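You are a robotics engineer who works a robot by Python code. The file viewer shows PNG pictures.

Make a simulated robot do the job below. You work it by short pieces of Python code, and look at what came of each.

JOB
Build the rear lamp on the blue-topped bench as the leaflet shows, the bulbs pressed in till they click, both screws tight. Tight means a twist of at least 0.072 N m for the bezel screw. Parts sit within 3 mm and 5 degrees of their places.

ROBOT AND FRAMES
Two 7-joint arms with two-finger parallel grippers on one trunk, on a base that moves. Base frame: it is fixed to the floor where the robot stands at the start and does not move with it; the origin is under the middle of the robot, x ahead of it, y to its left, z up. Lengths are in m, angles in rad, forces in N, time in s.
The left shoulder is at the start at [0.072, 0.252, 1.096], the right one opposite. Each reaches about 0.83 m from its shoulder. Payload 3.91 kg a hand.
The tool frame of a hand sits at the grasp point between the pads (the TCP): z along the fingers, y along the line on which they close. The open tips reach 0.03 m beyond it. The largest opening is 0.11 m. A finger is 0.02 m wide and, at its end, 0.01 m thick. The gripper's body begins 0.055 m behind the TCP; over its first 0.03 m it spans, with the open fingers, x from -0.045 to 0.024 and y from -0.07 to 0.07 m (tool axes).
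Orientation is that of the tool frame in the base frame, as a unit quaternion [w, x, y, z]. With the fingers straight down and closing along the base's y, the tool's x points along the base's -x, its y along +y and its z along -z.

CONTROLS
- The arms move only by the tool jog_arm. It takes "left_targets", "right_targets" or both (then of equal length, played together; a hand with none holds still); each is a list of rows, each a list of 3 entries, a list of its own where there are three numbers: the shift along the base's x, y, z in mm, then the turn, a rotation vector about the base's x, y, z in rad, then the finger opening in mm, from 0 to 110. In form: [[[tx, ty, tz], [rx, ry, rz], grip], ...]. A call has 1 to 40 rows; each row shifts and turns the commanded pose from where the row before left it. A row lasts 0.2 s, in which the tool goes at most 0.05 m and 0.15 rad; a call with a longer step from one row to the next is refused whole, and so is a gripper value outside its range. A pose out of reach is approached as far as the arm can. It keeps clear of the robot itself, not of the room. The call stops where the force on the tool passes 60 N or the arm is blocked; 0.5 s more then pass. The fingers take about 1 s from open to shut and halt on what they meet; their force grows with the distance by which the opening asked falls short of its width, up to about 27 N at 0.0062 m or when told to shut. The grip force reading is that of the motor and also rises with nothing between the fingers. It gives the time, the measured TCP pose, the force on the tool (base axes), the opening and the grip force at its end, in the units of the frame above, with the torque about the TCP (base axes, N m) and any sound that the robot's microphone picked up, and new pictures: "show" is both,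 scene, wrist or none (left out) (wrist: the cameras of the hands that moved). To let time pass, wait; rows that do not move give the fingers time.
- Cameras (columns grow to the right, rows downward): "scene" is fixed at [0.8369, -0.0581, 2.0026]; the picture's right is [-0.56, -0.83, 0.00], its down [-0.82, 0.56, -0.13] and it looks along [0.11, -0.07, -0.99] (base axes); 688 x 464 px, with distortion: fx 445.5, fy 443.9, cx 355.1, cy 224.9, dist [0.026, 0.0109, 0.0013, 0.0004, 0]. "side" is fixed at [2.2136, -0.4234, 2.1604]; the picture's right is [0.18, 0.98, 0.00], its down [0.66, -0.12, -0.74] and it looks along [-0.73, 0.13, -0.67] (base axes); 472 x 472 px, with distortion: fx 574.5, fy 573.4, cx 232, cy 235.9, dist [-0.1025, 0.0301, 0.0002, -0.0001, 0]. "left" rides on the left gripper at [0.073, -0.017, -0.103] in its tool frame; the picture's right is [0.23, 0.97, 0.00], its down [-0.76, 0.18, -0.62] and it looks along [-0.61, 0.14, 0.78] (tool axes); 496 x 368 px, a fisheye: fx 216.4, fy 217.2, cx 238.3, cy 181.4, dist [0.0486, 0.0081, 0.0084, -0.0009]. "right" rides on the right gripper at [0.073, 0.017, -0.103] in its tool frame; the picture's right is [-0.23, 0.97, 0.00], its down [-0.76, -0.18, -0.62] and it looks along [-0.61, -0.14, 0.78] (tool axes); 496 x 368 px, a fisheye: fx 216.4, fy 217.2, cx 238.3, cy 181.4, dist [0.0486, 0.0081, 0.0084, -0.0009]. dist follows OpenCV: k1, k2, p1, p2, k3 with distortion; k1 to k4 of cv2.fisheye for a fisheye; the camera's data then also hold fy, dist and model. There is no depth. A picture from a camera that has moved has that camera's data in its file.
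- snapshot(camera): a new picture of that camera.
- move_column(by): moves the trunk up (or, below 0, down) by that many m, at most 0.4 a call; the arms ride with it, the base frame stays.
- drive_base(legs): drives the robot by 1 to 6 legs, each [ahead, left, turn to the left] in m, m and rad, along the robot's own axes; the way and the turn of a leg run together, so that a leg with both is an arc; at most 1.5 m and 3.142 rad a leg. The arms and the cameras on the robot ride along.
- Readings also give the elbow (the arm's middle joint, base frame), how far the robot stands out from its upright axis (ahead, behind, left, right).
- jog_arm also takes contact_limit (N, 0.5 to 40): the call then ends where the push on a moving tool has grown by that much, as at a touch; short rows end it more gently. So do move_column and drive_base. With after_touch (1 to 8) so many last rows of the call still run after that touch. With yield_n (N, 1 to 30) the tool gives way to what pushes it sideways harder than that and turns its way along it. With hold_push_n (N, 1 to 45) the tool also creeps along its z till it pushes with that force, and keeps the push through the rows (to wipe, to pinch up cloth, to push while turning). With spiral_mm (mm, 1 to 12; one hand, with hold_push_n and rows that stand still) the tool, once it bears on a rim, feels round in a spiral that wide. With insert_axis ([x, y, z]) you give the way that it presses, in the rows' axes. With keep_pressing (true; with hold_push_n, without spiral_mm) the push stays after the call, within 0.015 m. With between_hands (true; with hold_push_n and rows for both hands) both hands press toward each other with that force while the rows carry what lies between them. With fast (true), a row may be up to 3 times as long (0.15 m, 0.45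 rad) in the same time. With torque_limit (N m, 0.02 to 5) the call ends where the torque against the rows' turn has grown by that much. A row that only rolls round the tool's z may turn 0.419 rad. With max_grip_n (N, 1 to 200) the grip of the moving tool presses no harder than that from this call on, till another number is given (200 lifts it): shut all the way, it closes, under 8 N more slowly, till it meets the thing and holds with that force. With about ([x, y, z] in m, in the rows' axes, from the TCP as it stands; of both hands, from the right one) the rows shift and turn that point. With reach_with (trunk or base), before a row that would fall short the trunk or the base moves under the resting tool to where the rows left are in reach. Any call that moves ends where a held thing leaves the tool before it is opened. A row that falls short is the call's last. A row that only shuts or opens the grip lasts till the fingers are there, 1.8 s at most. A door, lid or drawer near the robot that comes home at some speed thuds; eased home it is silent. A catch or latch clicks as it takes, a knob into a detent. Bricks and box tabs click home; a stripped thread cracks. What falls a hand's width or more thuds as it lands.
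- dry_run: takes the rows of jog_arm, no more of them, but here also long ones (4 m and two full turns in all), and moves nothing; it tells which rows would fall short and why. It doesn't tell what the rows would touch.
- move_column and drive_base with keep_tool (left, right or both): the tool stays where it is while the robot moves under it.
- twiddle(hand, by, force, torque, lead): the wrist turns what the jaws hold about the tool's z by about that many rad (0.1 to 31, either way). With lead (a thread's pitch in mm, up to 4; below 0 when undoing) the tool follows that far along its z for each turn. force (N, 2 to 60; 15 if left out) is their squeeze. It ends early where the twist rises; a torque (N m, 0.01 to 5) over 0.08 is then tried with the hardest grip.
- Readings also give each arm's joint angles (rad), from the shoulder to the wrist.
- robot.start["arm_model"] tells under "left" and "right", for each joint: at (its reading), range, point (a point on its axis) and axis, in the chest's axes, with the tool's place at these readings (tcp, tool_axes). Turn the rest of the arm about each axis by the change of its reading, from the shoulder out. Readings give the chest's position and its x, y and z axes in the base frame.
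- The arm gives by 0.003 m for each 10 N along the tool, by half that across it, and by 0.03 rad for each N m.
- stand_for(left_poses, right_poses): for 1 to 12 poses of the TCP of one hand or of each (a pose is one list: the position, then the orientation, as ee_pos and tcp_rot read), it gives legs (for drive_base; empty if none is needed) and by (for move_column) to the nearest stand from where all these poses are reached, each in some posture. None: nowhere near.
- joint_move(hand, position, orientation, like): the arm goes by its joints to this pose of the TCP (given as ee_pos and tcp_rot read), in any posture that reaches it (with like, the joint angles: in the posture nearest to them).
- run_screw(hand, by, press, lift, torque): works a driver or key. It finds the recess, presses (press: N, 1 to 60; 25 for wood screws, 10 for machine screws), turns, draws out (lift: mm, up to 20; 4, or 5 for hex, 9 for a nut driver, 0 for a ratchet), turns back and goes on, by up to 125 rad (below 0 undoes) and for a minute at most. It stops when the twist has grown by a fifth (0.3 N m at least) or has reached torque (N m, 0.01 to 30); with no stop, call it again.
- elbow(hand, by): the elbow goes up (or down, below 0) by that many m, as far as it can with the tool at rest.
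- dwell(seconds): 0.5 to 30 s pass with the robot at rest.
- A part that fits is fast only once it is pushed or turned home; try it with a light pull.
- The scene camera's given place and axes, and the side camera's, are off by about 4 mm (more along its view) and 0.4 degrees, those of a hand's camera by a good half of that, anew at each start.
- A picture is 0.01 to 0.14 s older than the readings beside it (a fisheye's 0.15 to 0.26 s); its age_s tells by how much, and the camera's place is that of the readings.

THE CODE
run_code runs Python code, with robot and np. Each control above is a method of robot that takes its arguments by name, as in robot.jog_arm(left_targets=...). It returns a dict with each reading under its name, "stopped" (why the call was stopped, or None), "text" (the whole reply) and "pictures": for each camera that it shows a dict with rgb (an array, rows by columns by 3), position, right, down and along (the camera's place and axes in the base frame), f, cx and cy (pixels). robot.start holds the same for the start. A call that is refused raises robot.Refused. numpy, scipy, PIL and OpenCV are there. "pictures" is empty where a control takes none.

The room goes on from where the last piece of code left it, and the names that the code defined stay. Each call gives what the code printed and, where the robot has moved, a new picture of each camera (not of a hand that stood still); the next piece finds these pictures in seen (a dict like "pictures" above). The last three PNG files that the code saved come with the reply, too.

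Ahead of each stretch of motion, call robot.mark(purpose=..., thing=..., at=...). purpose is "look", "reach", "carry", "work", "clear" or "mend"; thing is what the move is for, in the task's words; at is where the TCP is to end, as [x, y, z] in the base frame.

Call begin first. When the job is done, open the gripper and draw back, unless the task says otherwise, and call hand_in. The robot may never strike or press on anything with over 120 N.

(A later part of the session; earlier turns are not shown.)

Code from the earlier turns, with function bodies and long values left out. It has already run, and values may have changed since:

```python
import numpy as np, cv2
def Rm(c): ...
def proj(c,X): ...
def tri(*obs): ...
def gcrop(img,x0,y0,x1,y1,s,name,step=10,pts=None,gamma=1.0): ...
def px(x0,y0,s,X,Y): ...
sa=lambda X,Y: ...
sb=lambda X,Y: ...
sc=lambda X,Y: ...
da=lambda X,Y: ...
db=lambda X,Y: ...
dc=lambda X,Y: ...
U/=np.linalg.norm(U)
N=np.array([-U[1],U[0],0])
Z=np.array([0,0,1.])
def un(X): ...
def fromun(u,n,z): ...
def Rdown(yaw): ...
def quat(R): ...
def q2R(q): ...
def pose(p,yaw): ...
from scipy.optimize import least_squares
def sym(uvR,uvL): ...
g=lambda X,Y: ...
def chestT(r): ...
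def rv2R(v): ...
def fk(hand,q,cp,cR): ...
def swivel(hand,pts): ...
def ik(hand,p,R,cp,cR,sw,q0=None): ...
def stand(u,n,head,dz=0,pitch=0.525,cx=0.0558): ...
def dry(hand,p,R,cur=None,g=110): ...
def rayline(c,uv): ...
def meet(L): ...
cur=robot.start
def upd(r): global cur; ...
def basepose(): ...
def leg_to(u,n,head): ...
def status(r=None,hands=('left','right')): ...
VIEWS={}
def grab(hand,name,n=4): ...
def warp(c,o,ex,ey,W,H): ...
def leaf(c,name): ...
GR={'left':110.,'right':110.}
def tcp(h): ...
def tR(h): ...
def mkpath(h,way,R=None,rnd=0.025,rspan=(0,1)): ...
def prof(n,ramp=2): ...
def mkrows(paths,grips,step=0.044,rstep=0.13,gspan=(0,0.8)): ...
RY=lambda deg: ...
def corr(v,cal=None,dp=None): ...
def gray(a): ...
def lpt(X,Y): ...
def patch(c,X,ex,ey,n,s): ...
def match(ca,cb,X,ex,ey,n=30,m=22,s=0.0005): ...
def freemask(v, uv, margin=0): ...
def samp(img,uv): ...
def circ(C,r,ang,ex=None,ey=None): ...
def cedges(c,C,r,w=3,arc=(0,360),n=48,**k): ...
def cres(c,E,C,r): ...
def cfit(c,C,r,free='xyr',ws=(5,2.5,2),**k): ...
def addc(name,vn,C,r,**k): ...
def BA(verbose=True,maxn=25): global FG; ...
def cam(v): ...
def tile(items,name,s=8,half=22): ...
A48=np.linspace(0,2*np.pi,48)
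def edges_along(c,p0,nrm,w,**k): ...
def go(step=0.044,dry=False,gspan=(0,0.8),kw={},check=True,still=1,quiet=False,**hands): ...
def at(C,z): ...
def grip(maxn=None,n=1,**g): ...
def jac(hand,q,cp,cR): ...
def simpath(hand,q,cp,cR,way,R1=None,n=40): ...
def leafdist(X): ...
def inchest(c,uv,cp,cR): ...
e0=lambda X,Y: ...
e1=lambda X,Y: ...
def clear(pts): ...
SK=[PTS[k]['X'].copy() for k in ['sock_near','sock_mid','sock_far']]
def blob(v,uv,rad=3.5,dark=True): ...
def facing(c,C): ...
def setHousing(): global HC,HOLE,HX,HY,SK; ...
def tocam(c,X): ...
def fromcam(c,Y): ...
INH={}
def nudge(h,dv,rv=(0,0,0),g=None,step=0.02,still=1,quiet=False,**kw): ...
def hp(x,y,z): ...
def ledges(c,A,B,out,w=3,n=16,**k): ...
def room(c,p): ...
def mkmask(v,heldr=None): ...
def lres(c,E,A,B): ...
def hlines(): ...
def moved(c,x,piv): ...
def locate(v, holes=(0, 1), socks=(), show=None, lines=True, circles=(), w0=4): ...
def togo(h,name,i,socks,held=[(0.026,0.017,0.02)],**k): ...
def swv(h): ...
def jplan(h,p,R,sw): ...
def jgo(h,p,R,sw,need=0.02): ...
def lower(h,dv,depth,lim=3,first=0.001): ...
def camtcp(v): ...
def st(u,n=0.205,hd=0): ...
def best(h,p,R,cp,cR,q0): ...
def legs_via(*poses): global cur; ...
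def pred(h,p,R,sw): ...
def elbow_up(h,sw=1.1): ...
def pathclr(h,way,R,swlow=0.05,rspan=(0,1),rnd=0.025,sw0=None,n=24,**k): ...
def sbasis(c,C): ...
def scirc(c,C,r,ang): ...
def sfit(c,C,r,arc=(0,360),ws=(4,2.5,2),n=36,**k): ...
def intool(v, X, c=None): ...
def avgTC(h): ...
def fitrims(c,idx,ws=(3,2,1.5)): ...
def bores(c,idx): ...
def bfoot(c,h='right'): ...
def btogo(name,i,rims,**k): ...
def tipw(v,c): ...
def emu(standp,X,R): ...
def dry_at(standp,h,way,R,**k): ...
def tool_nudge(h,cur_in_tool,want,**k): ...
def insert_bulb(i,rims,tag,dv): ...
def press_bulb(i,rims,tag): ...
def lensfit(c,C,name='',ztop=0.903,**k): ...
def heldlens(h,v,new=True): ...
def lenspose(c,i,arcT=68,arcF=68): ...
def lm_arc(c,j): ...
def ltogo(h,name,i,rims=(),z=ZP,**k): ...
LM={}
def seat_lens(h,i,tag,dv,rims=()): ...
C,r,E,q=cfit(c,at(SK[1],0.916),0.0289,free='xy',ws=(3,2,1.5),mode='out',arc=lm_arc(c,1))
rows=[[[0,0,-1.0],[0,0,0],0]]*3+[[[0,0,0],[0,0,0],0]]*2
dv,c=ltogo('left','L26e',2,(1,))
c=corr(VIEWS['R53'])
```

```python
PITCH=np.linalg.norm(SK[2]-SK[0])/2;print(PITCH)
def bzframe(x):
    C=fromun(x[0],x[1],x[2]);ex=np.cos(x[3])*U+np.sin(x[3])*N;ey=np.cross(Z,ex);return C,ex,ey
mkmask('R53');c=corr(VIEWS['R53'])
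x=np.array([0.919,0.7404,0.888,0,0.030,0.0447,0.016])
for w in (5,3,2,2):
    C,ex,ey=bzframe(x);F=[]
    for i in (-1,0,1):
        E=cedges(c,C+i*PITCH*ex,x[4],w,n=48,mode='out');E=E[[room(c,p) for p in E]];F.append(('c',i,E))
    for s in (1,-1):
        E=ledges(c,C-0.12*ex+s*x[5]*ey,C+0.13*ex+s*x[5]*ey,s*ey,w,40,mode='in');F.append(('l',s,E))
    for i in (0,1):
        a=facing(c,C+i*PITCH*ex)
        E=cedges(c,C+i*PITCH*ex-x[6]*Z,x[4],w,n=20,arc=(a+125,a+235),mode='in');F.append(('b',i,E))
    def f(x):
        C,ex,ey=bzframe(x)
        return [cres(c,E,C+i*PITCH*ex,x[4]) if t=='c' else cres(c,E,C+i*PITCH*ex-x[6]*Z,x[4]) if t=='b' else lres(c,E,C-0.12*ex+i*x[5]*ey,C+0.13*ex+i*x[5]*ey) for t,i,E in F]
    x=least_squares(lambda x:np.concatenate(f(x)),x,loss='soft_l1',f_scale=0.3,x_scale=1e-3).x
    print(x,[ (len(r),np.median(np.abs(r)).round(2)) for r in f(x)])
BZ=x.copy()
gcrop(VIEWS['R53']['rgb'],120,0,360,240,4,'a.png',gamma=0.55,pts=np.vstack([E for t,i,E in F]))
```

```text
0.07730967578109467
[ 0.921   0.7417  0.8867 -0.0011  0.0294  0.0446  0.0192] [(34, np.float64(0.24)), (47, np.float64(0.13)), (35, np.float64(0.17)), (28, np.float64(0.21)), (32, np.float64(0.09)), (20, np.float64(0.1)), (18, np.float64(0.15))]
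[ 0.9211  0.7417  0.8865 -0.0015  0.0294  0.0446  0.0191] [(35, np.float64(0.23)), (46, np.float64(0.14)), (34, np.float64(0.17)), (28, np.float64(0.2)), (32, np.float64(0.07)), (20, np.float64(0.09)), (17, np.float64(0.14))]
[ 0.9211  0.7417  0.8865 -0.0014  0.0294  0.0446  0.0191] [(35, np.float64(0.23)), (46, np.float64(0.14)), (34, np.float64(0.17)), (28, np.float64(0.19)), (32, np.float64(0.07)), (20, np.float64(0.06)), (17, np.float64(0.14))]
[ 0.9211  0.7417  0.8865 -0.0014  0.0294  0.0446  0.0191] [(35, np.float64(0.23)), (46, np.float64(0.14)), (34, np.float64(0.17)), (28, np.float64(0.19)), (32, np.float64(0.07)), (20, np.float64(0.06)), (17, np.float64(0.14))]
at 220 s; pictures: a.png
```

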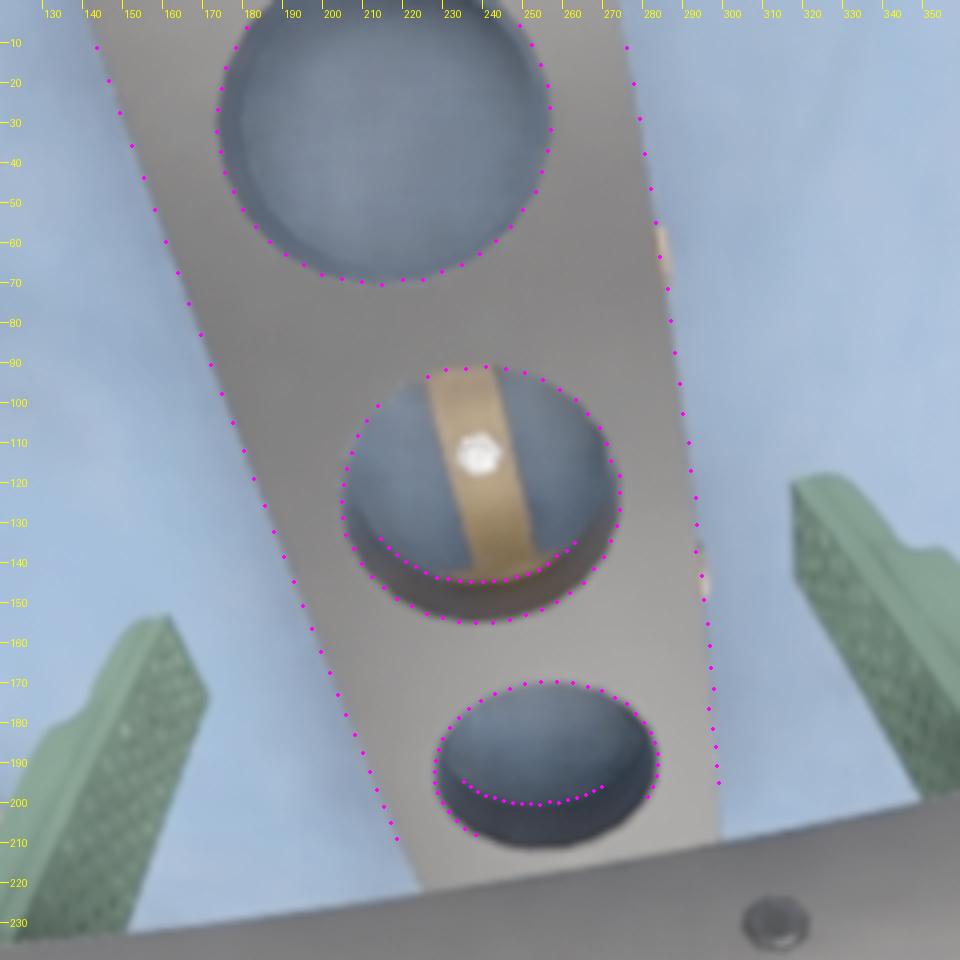

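```python
C,ex,ey=bzframe(BZ);X=intool('R53',C);print(X,intool('R53',C+0.1*ex)-X,intool('R53',C+0.1*ey)-X)
dv=tR('right')@(X-np.array([0.0005,0.0008,0.0115]));print(un(dv))
robot.mark(purpose='reach',thing='bezel',at=(tcp('right')+dv).tolist())
f=np.diff(prof(5))
Rr=[[(dv*1000*a).tolist(),[0,0,0],110.] for a in f]+[[[0,0,0],[0,0,0],110.]]*2
L=[[[0,0,0],[0,0,0],66.]]*7
upd(robot.jog_arm(left_targets=L,right_targets=Rr));GR['left']=66.;GR['right']=110.
status()
def bzfit(v,x,c=None,free=(0,1,2,3),ws=(4,2.5,2),show=None):
    mkmask(v);c=c or corr(VIEWS[v]);c['mask']=VIEWS[v]['mask'];x=np.array(x,float);free=list(free)
    for w in ws:
        C,ex,ey=bzframe(x);F=[]
        for i in (-1,0,1):
            E=cedges(c,C+i*PITCH*ex,x[4],w,n=48,mode='out')
            if len(E): E=E[[room(c,p) for p in E]]
            if len(E)>4: F.append(('c',i,E))
        for s in (1,-1):
            E=ledges(c,C-0.12*ex+s*x[5]*ey,C+0.13*ex+s*x[5]*ey,s*ey,w,50,mode='in')
            if len(E)>3: F.append(('l',s,E))
        def f(y):
            x2=x.copy();x2[free]=y;C,ex,ey=bzframe(x2)
            return [cres(c,E,C+i*PITCH*ex,x2[4]) if t=='c' else lres(c,E,C-0.12*ex+i*x2[5]*ey,C+0.13*ex+i*x2[5]*ey) for t,i,E in F]
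        x[free]=least_squares(lambda y:np.concatenate(f(y)),x[free],loss='soft_l1',f_scale=0.3,x_scale=1e-3).x
    print(v,x,[(len(r),float(np.median(np.abs(r)).round(2))) for r in f(x[free])])
    if show: gcrop(VIEWS[v]['rgb'],90,0,390,250,4,show,gamma=0.55,pts=np.vstack([E for t,i,E in F]))
    return x
grab('right','R54',6);x=bzfit('R54',BZ,show='a.png');C,ex,ey=bzframe(x);print(intool('R54',C))
```

```text
[-0.0004  0.0012  0.0661] [-0.1    -0.0002  0.0005] [-0.0002  0.1     0.0001]
[ 0.0011  0.0005 -0.0546]
t 222.0 stopped None base [0.5525 0.2507] hd 0.003 chest z 1.1918
left tcp [0.6059 0.7836 0.9214] rv [ 0.001  0.004 -1.044] F [-0.8, 0.0, -0.2] w 0.0664 g 0.2 sw 0.60 clr 0.041 q [ 2.13 -0.13 -2.14  1.1   2.03 -1.15  0.04]
right tcp [0.9203 0.7392 0.9001] rv [ 0.006 -0.004 -1.569] F [0.4, 0.4, -0.3] w 0.1076 g 0.0 sw 0.32 clr 0.086 q [ 2.12  1.02 -2.08  1.72 -1.54  1.2  -0.9 ]
  > left joints allow a turn about the tool's z of: [2.967, -2.094]
  > right joints allow a turn about the tool's z of: [3.84, -2.094]
  > stops so far: 2
R54 [ 0.921   0.7423  0.8858 -0.0005  0.0294  0.0446  0.0191] [(31, 0.36), (46, 0.15), (20, 0.23), (26, 0.05)]
[0.0005 0.0026 0.0133]
at 222 s; pictures: scene, right, left, side, a.png
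```

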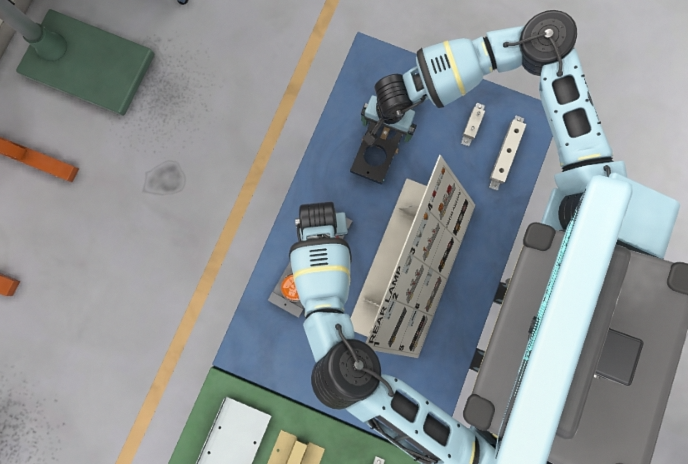

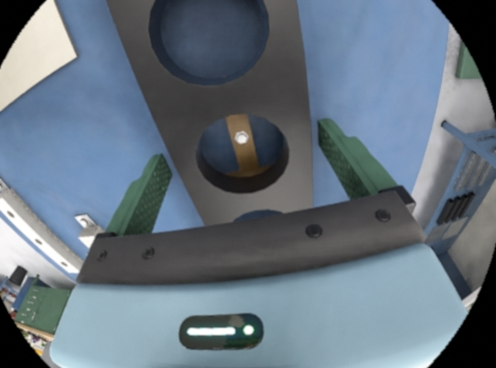

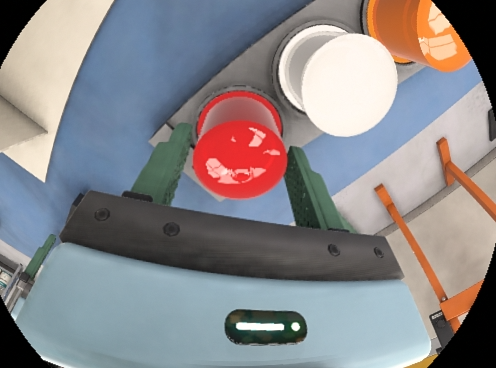

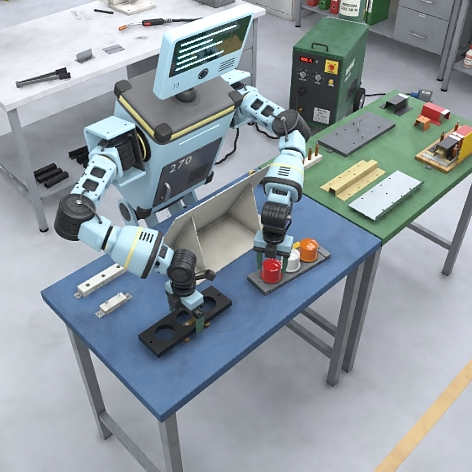

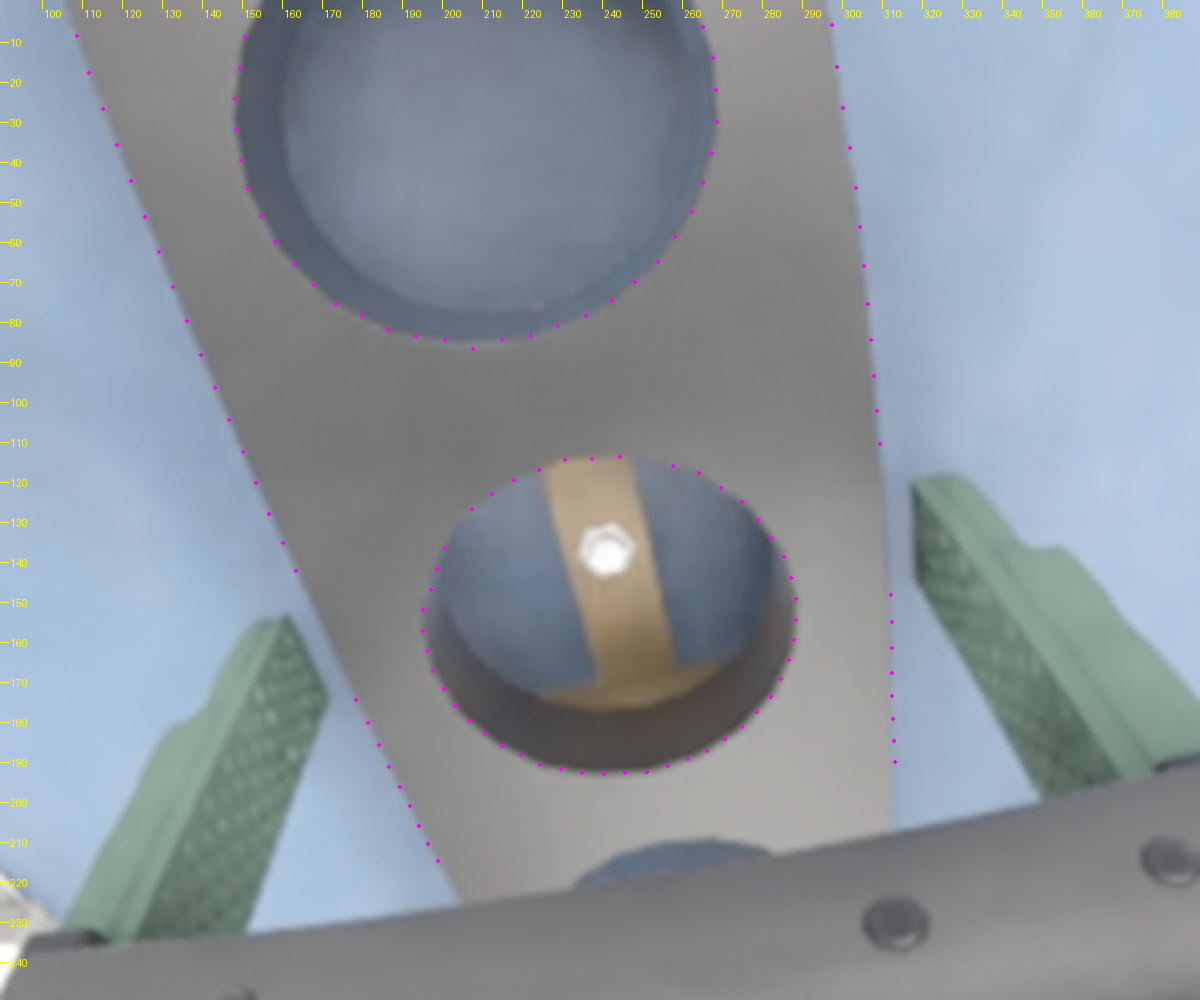

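```python
dv=tR('right')@np.array([0,0.0015,0.0015])
upd(robot.jog_arm(right_targets=[[(dv*1000).tolist(),[0,0,0],102.],[[0,0,0],[0,0,0],0.],[[0,0,0],[0,0,0],0.]],max_grip_n=200));GR['right']=0.
status()
grab('right','R55',6);x=bzfit('R55',x,show='a.png');C,ex,ey=bzframe(x);print(intool('R55',C),intool('R55',C+0.1*ex)-intool('R55',C))
BZ55=x.copy()
wayL=[at(tcp('left'),0.96),fromun(0.59,0.783,1.04),fromun(0.40,0.76,1.07),fromun(0.27,0.70,1.05)]
pathclr('left',wayL,RY(-10),rspan=(0.2,1))
for zc in (1.05,1.08,1.11):
    wayR=[at(tcp('right'),0.95),fromun(0.90,0.76,zc),fromun(0.70,0.79,zc),fromun(0.5296,0.7906,zc)]
    pathclr('right',wayR,RY(-96.7))
for z in (0.96,0.90):
    print(z,[np.round(pred('right',at(SK[1],z),RY(-96.7),sw),3) for sw in (0.1,0.3,0.5,0.8,1.1)])
```

```text
t 222.9 stopped None base [0.5525 0.2507] hd 0.003 chest z 1.1918
left tcp [0.6059 0.7834 0.9213] rv [ 0.001  0.004 -1.044] F [-0.4, -0.2, 0.1] w 0.0664 g 0.0 sw 0.60 clr 0.041 q [ 2.13 -0.13 -2.14  1.1   2.03 -1.15  0.03]
right tcp [0.9208 0.7429 0.8978] rv [ 0.006 -0.002 -1.571] F [-0.9, -1.3, 1.9] w 0.0896 g 26.5 sw 0.32 clr 0.087 q [ 2.11  1.02 -2.08  1.7  -1.54  1.19 -0.91]
  > right joints allow a turn about the tool's z of: [3.84, -2.094]
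  > stops so far: 2
R55 [ 0.9206  0.7435  0.887  -0.0007  0.0294  0.0446  0.0191] [(31, 0.29), (46, 0.13), (15, 0.21), (22, 0.05)]
[0.0009 0.0011 0.0122] [-0.1    -0.0001  0.0004]
arm clr 0.041 at [0.61 0.78 0.92] hand clr 0.075 ik err 0.000
arm clr 0.038 at [0.53 0.79 1.05] hand clr 0.083 ik err 0.000
arm clr 0.051 at [0.53 0.79 1.08] hand clr 0.083 ik err 0.000
arm clr 0.064 at [0.53 0.79 1.11] hand clr 0.083 ik err 0.000
0.96 [array([0.002, 1.182, 0.1  , 0.   ]), array([0.029, 1.212, 0.3  , 0.   ]), array([0.054, 1.241, 0.5  , 0.   ]), array([0.07 , 1.277, 0.8  , 0.   ]), array([0.075, 1.304, 1.1  , 0.   ])]
0.9 [array([-0.027,  1.149,  0.1  ,  0.   ]), array([-0.001,  1.178,  0.3  ,  0.   ]), array([0.023, 1.205, 0.5  , 0.   ]), array([0.043, 1.24 , 0.8  , 0.   ]), array([0.045, 1.264, 1.072, 0.   ])]
at 223 s; pictures: scene, right, side, a.png
```

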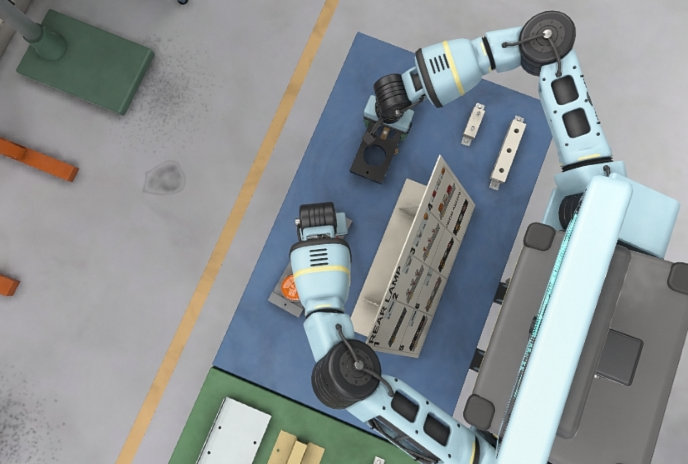

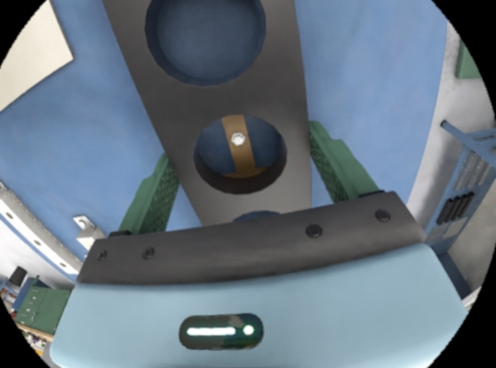

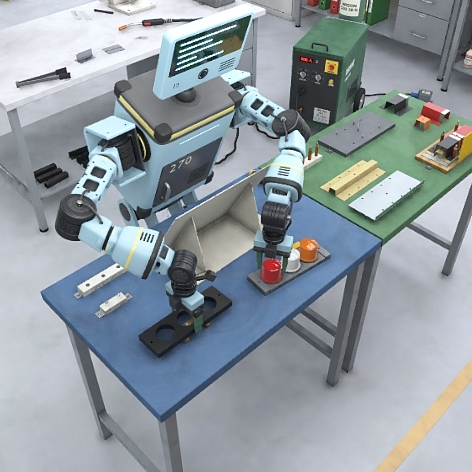

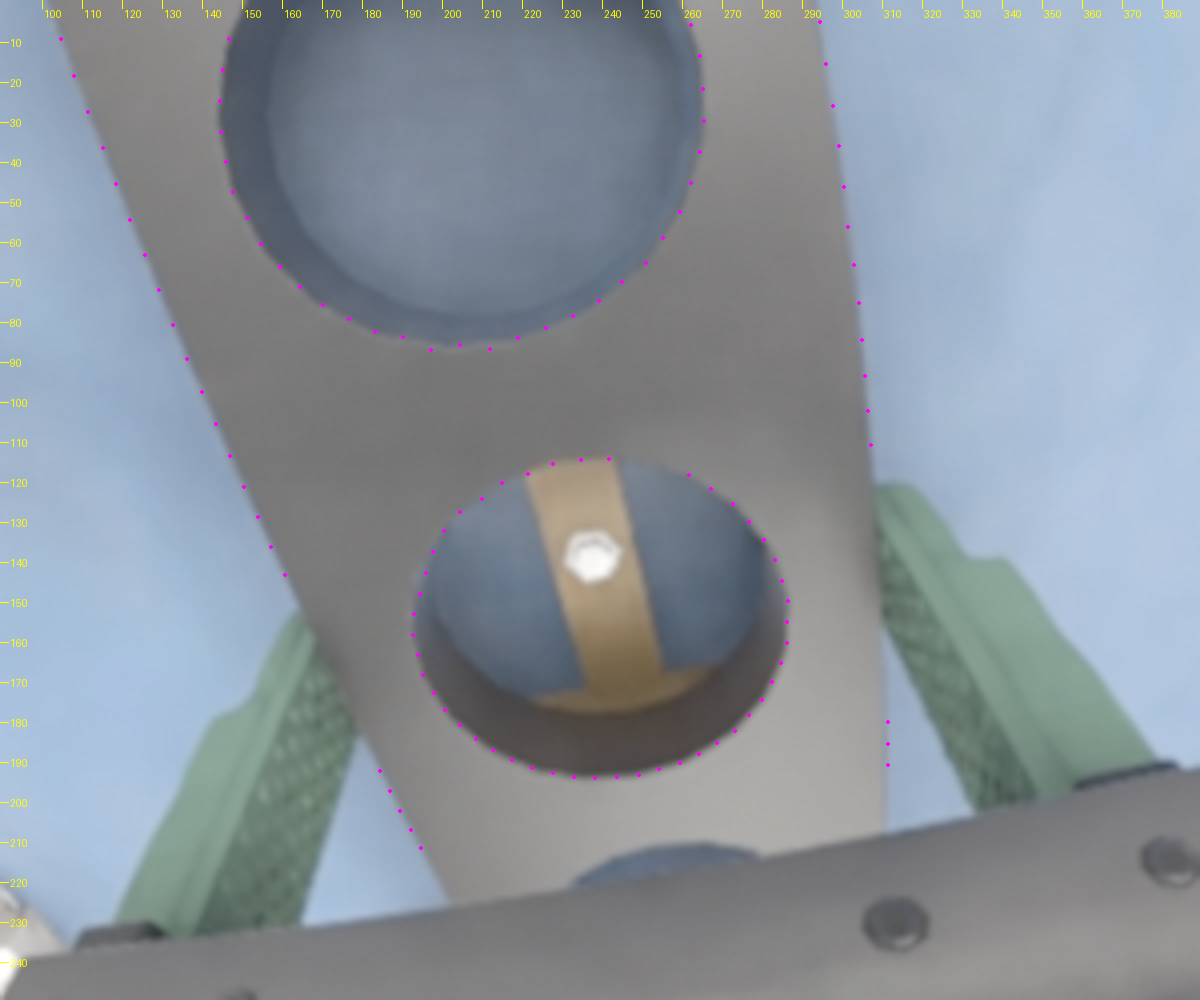

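```python
wayL=[at(tcp('left'),0.96),fromun(0.585,0.783,1.04),fromun(0.38,0.75,1.07),fromun(0.235,0.68,1.05)]
zc=1.07
wayR=[at(tcp('right'),0.94),fromun(0.905,0.755,1.02),fromun(0.72,0.79,zc),fromun(0.5296,0.7906,zc)]
pathclr('left',wayL,RY(-10),rspan=(0.2,1));pathclr('right',wayR,RY(-96.7),rspan=(0.2,1))
robot.mark(purpose='carry',thing='bezel',at=wayR[-1].tolist())
go(left=dict(way=wayL,R=RY(-10),rnd=0.04,rspan=(0.2,1)),right=dict(way=wayR,R=RY(-96.72),rspan=(0.2,1),rnd=0.04),step=0.04,still=1)
elbow_up('right',1.1)
```

```text
arm clr 0.041 at [0.61 0.78 0.92] hand clr 0.073 ik err 0.000
arm clr 0.046 at [0.53 0.79 1.07] hand clr 0.083 ik err 0.000
t 226.7 stopped None base [0.5525 0.2507] hd 0.003 chest z 1.1856
left tcp [0.2349 0.6803 1.0496] rv [ 0.     0.    -0.173] F [0.2, 0.9, 0.9] w 0.0664 g 0.1 sw 0.23 clr 0.177 q [ 2.57  1.07 -2.12  2.03  1.82 -1.45  0.7 ]
right tcp [0.5307 0.7904 1.0704] rv [-0.004  0.003 -1.691] F [-0.9, -0.2, -1.3] w 0.0896 g 27.4 sw 0.36 clr 0.083 q [ 2.28  0.05 -1.82  1.18 -1.19  1.48 -0.37]
  > left joints allow a turn about the tool's z of: [3.665, -2.269]
  > right joints allow a turn about the tool's z of: [3.665, -2.618]
  > stops so far: 2
t 228.3 stopped None base [0.5525 0.2507] hd 0.003 chest z 1.181
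right tcp [0.5307 0.7906 1.0707] rv [-0.004  0.003 -1.691] F [0.3, -0.8, -1.9] w 0.0896 g 26.5 sw 1.11 clr 0.138 q [ 2.63 -0.16 -2.43  1.19 -0.5   1.17 -0.65]
  > stops so far: 2
at 228 s; pictures: scene, right, left, side
```

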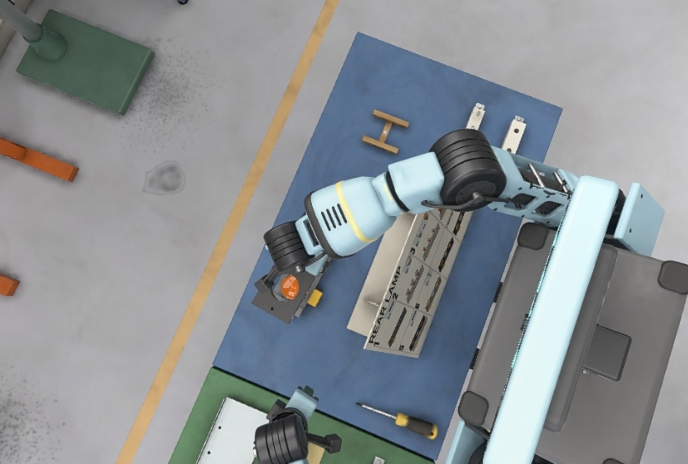

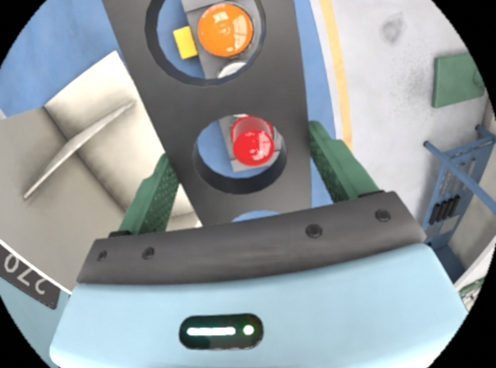

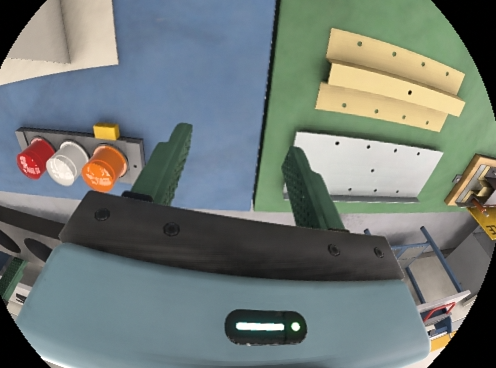

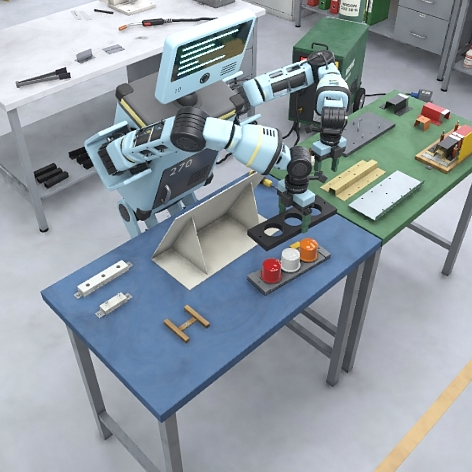

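```python
grab('left','L27',6)
robot.mark(purpose='carry',thing='bezel',at=at(SK[1],0.903).tolist())
tgt=at(SK[1],0.956)+0.0009*HX*1+ (0.0025-0.0011)*N
nudge('right',tgt-tcp('right'),step=0.035,still=3)
grab('right','R56',8);grab('left','L28',6)
gcrop(VIEWS['R56']['rgb'],90,0,390,250,4,'a.png',gamma=0.6)
gcrop(VIEWS['L28']['rgb'],0,100,180,230,6,'b.png',gamma=0.7)
```

```text
t 230.1 stopped None base [0.5525 0.2507] hd 0.003 chest z 1.1724
right tcp [0.5298 0.79   0.9561] rv [-0.004  0.003 -1.691] F [-0.3, 0.1, -2.0] w 0.0896 g 26.8 sw 0.76 clr 0.066 q [ 2.36 -0.05 -2.23  1.25 -0.94  1.11 -0.42]
  > right joints allow a turn about the tool's z of: [1.571, -2.618]
  > stops so far: 2
at 230 s; pictures: scene, right, side, a.png, b.png
```

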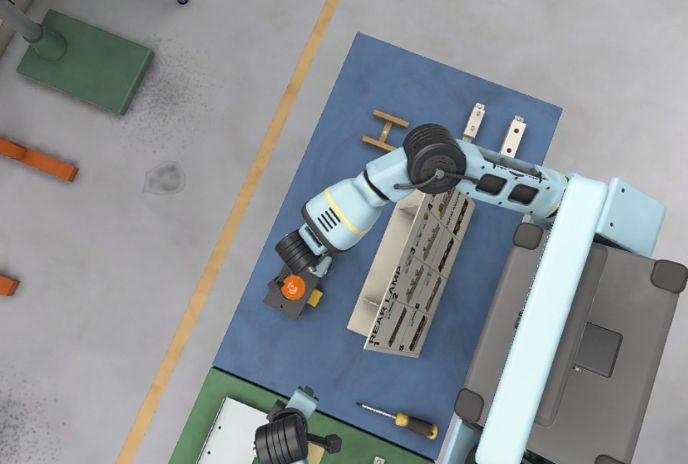

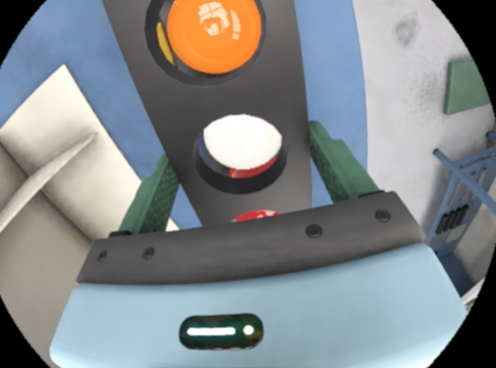

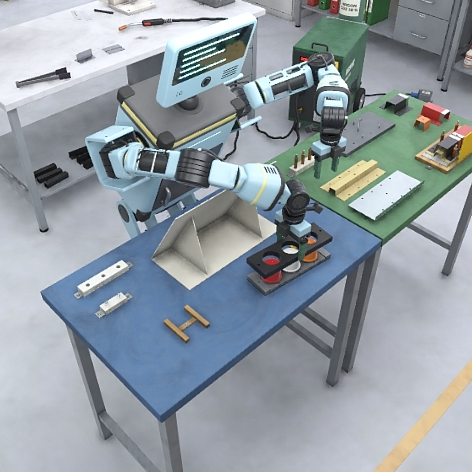

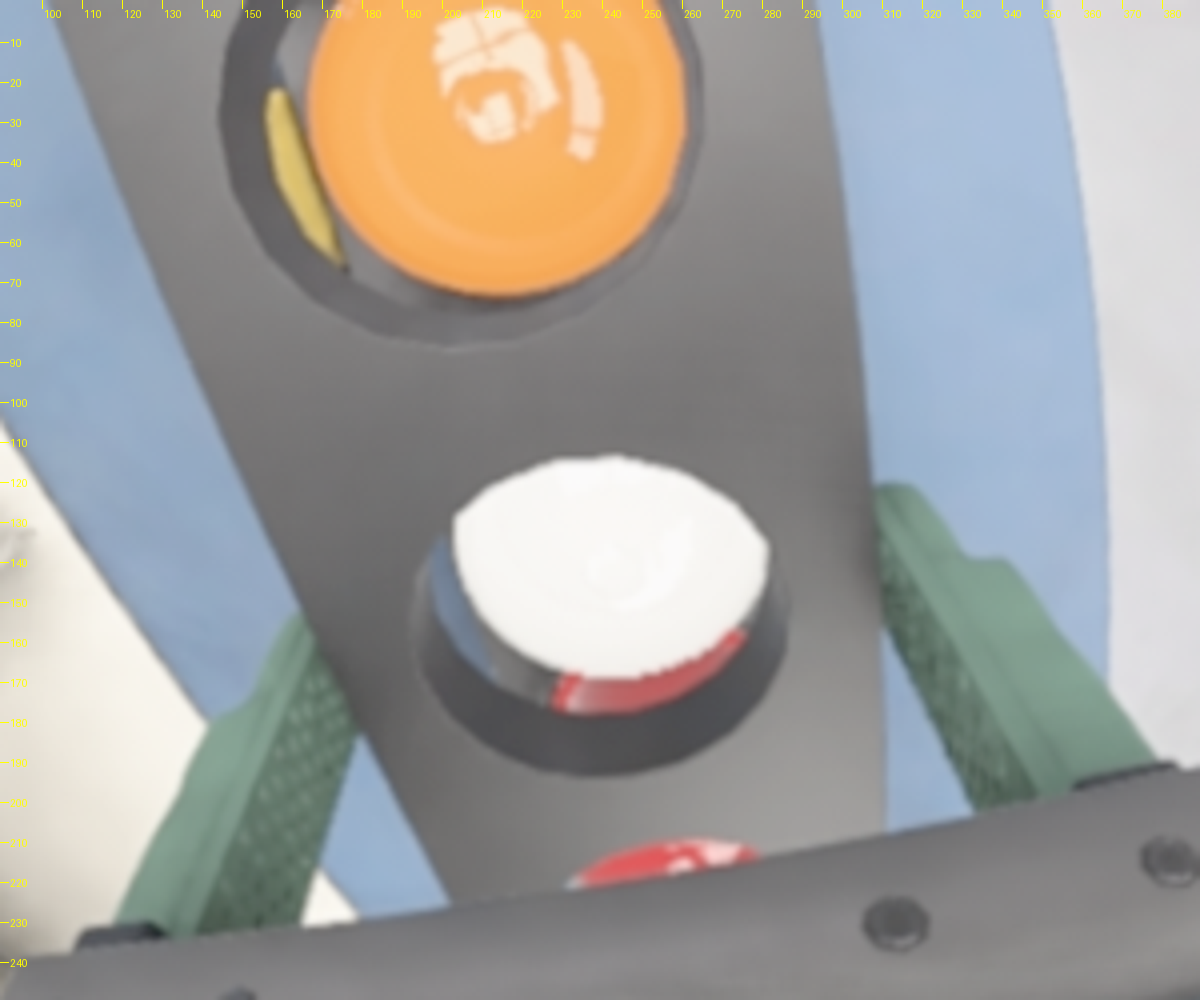

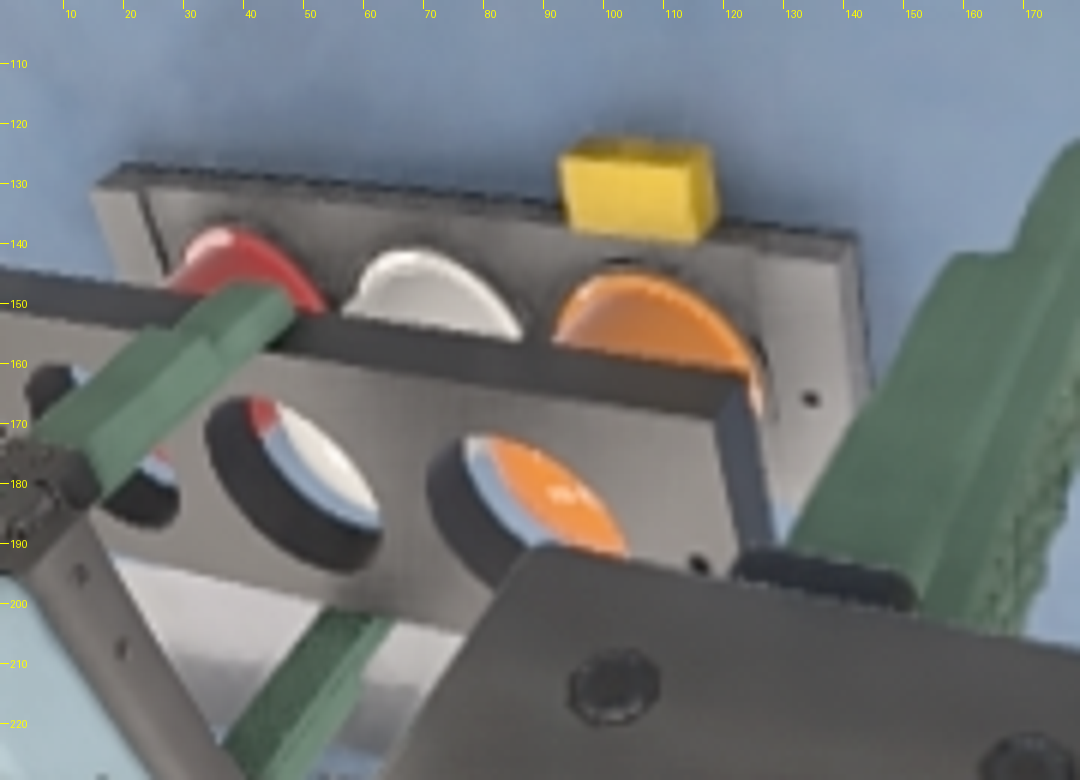

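```python
c55=corr(VIEWS['R55']);C,ex,ey=bzframe(BZ55)
INH['bz']=dict(C=tocam(c55,C),ex=Rm(c55)@ex,ey=Rm(c55)@ey)
def bzpose(c):
    C=fromcam(c,INH['bz']['C']);ex=Rm(c).T@INH['bz']['ex'];ey=Rm(c).T@INH['bz']['ey'];return C,ex,ey
def bztogo(name,new=True,show='a.png'):
    if new: grab('right',name,6)
    mkmask(name);c=corr(VIEWS[name]);C,ex,ey=bzpose(c);ez=np.cross(ex,ey)
    x=bzfit(name,[*un(C),np.arctan2(ex@N,ex@U),0.0294,0.0446,0.0191],ws=(2.5,2))
    print('held',un(C),np.arctan2(ex@N,ex@U).round(4),'normal',un(ez),'housing yaw',np.arctan2(HX@N,HX@U).round(4))
    pts=[];off=[]
    for i in (0,1):
        a=facing(c,SK[i]);arc=(-115,115) if i==0 else (a+100,a+260)
        Cl,r,E,q=cfit(c,at(C+(i-1)*PITCH*ex,0.9135),0.0287,free='xyr' if i==0 else 'xy',ws=(5,3,2),arc=arc,chan=[1,0,0],sign=-1,mode='in');pts.append(E)
        W=C+(i-1)*PITCH*ex-0.0191*ez;off.append(Cl-W);print('lens',i,'minus window',un(Cl-W)*1e3,round(r,4),q)
    if show: gcrop(VIEWS[name]['rgb'],120,0,340,230,5,show,gamma=0.6,pts=np.vstack(pts+[proj(c,circ(C+k*PITCH*ex-0.0191*ez,0.0294,A48,ex,ey)) for k in(-1,0)]))
    return off,c
off,c=bztogo('R56',new=False)
```

```text
R56 [ 0.5291  0.79    0.943  -0.119   0.0294  0.0446  0.0191] [(29, 0.36), (46, 0.24), (15, 0.24), (22, 0.09)]
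held [0.5292 0.79   0.9429] -0.1223 normal [0.0081 0.0024 1.    ] housing yaw -0.1172
lens 0 minus window [  0.2608   1.9929 -10.8822] 0.0286 (46, 46, 0.3)
lens 1 minus window [  0.6894   2.6588 -10.2801] 0.0287 (46, 48, 0.29)
at 230 s; pictures: a.png
```

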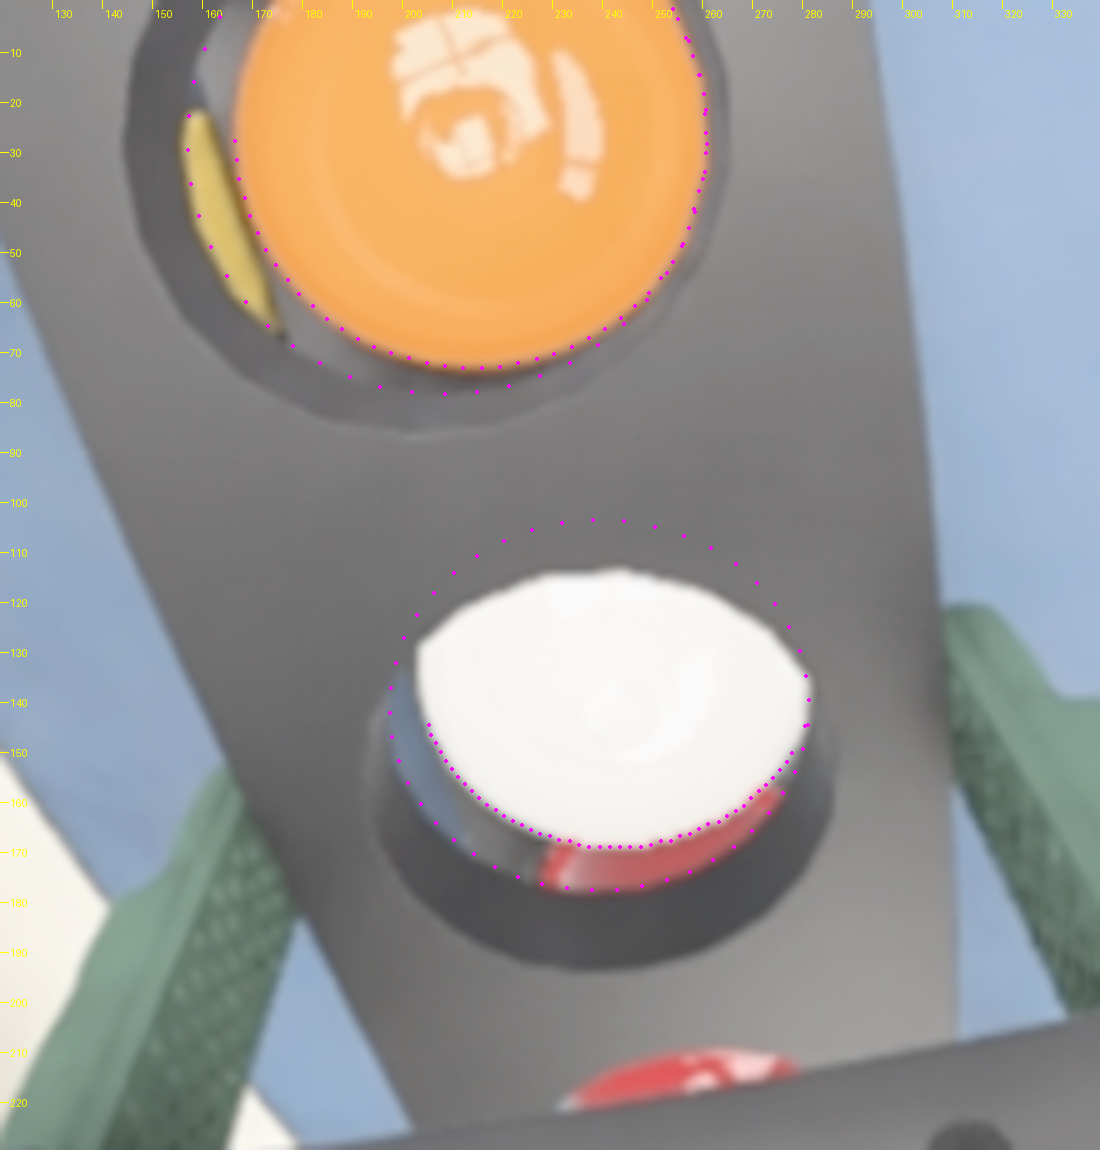

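```python
nudge('right',0.0006*U+0.0021*N-0.004*Z,rv=0.003*Z-0.004*N,still=3)
off,c=bztogo('R57')
```

```text
t 231.0 stopped None base [0.5525 0.2507] hd 0.003 chest z 1.1724
right tcp [0.5303 0.7922 0.9513] rv [-0.004  0.001 -1.684] F [-0.8, 0.5, -0.8] w 0.0896 g 26.4 sw 0.75 clr 0.064 q [ 2.34 -0.06 -2.23  1.23 -0.95  1.11 -0.44]
  > right joints allow a turn about the tool's z of: [1.571, -2.618]
  > stops so far: 2
R57 [ 0.5294  0.7944  0.9398 -0.1073  0.0294  0.0446  0.0191] [(29, 0.45), (45, 0.25), (15, 0.26), (22, 0.11)]
held [0.5296 0.7945 0.9396] -0.1111 normal [0.0109 0.0062 0.9999] housing yaw -0.1172
lens 0 minus window [-0.921  -0.0538 -7.7614] 0.0294 (45, 45, 0.15)
lens 1 minus window [ 0.4558 -0.7011 -6.9783] 0.0287 (47, 48, 0.33)
at 231 s; pictures: scene, right, side, a.png
```

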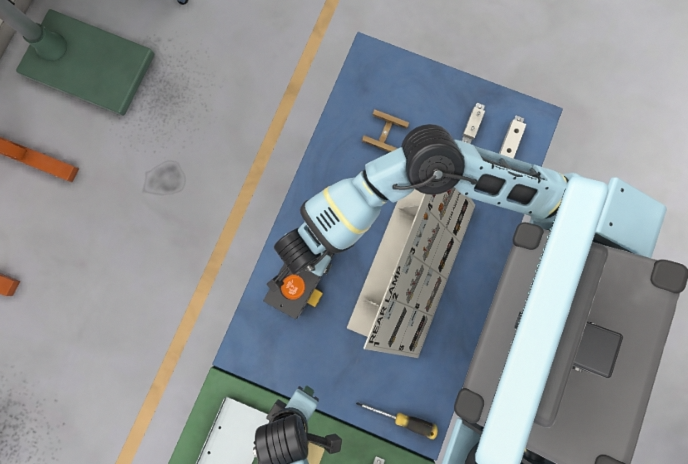

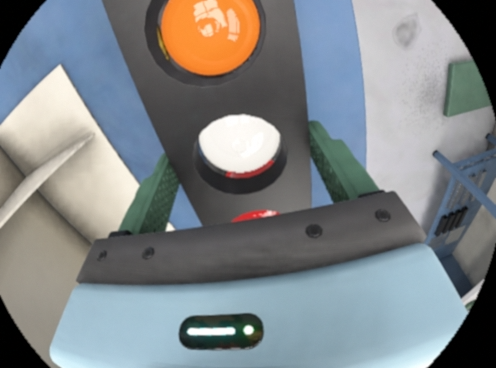

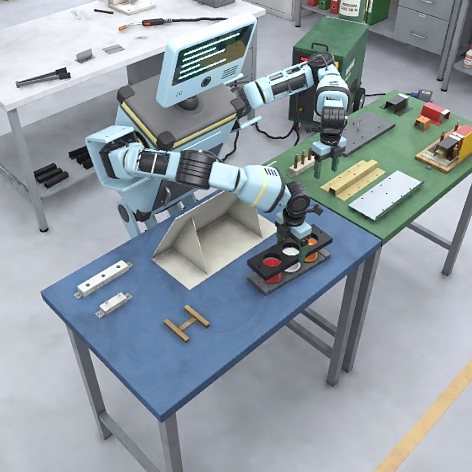

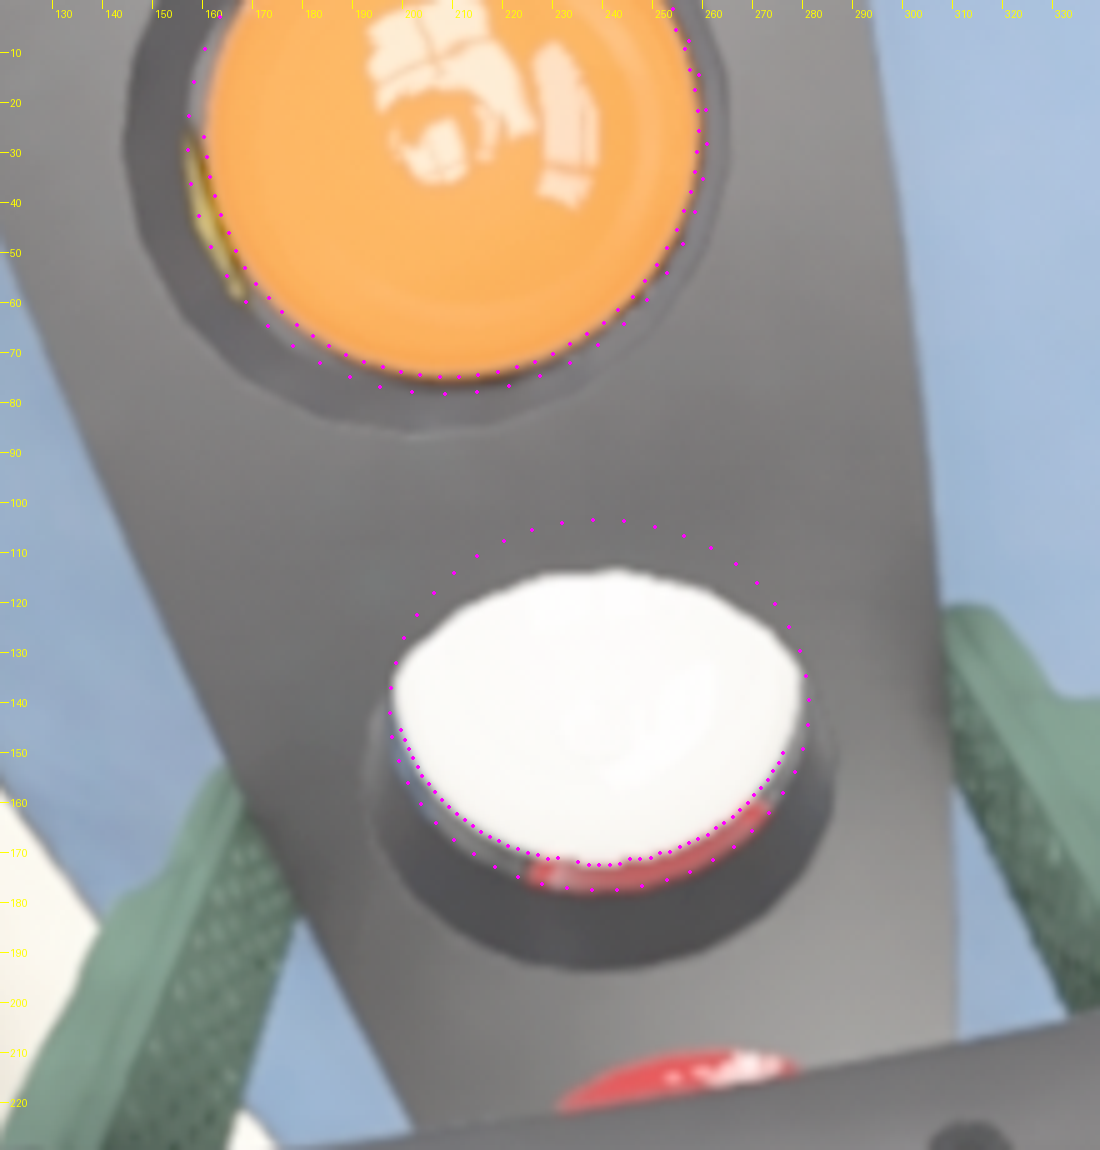

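```python
d0=(-0.0003*N)*1000
rows=[[(d0+[0,0,-1]).tolist(),[0,0,-0.004],0]]+[[[0,0,-2.5],[0,0,0],0]]*4+[[[0,0,-4.5],[0,0,0],0]]*7+[[[0,0,0],[0,0,0],0]]*2
upd(robot.jog_arm(right_targets=rows,contact_limit=5));status(hands=('right',))
if cur['stopped']: upd(robot.dwell(seconds=0.5));status(hands=('right',))
print([l for l in cur['text'].split('\n') if 'torque' in l.lower() or 'sound' in l.lower()])
grab('right','R58',6);grab('left','L29',6)
gcrop(VIEWS['R58']['rgb'],90,0,390,250,4,'a.png',gamma=0.6)
gcrop(VIEWS['L29']['rgb'],0,100,180,230,6,'b.png',gamma=0.7)
```

```text
t 232.5 stopped stopped in row 5 (right hand): the force on the tool changed by as much as was asked; the commanded pose now lies on the row's line, as far along as the tool got base [0.5525 0.2507] hd 0.003 chest z 1.1724
right tcp [0.5295 0.7921 0.9482] rv [-0.006  0.004 -1.689] F [-0.1, -0.2, -1.0] w 0.0896 g 27.2 sw 0.75 clr 0.062 q [ 2.34 -0.06 -2.23  1.23 -0.95  1.11 -0.43]
  > right joints allow a turn about the tool's z of: [1.745, -2.618]
  > stops so far: 2
  > stopped in row 5 (right hand): the force on the tool changed by as much as was asked; the commanded pose now lies on the row's line, as far along as the tool got
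t 233.0 stopped None base [0.5525 0.2507] hd 0.003 chest z 1.1724
right tcp [0.5294 0.792  0.9482] rv [-0.004  0.001 -1.689] F [0.2, 0.2, -0.6] w 0.0896 g 27.0 sw 0.75 clr 0.063 q [ 2.34 -0.06 -2.23  1.23 -0.95  1.11 -0.43]
  > stops so far: 2
['left_torque: [0.01, 0.0, 0.02]', 'right_torque: [0.03, 0.01, 0.0]']
at 233 s; pictures: scene, right, side, a.png, b.png
```

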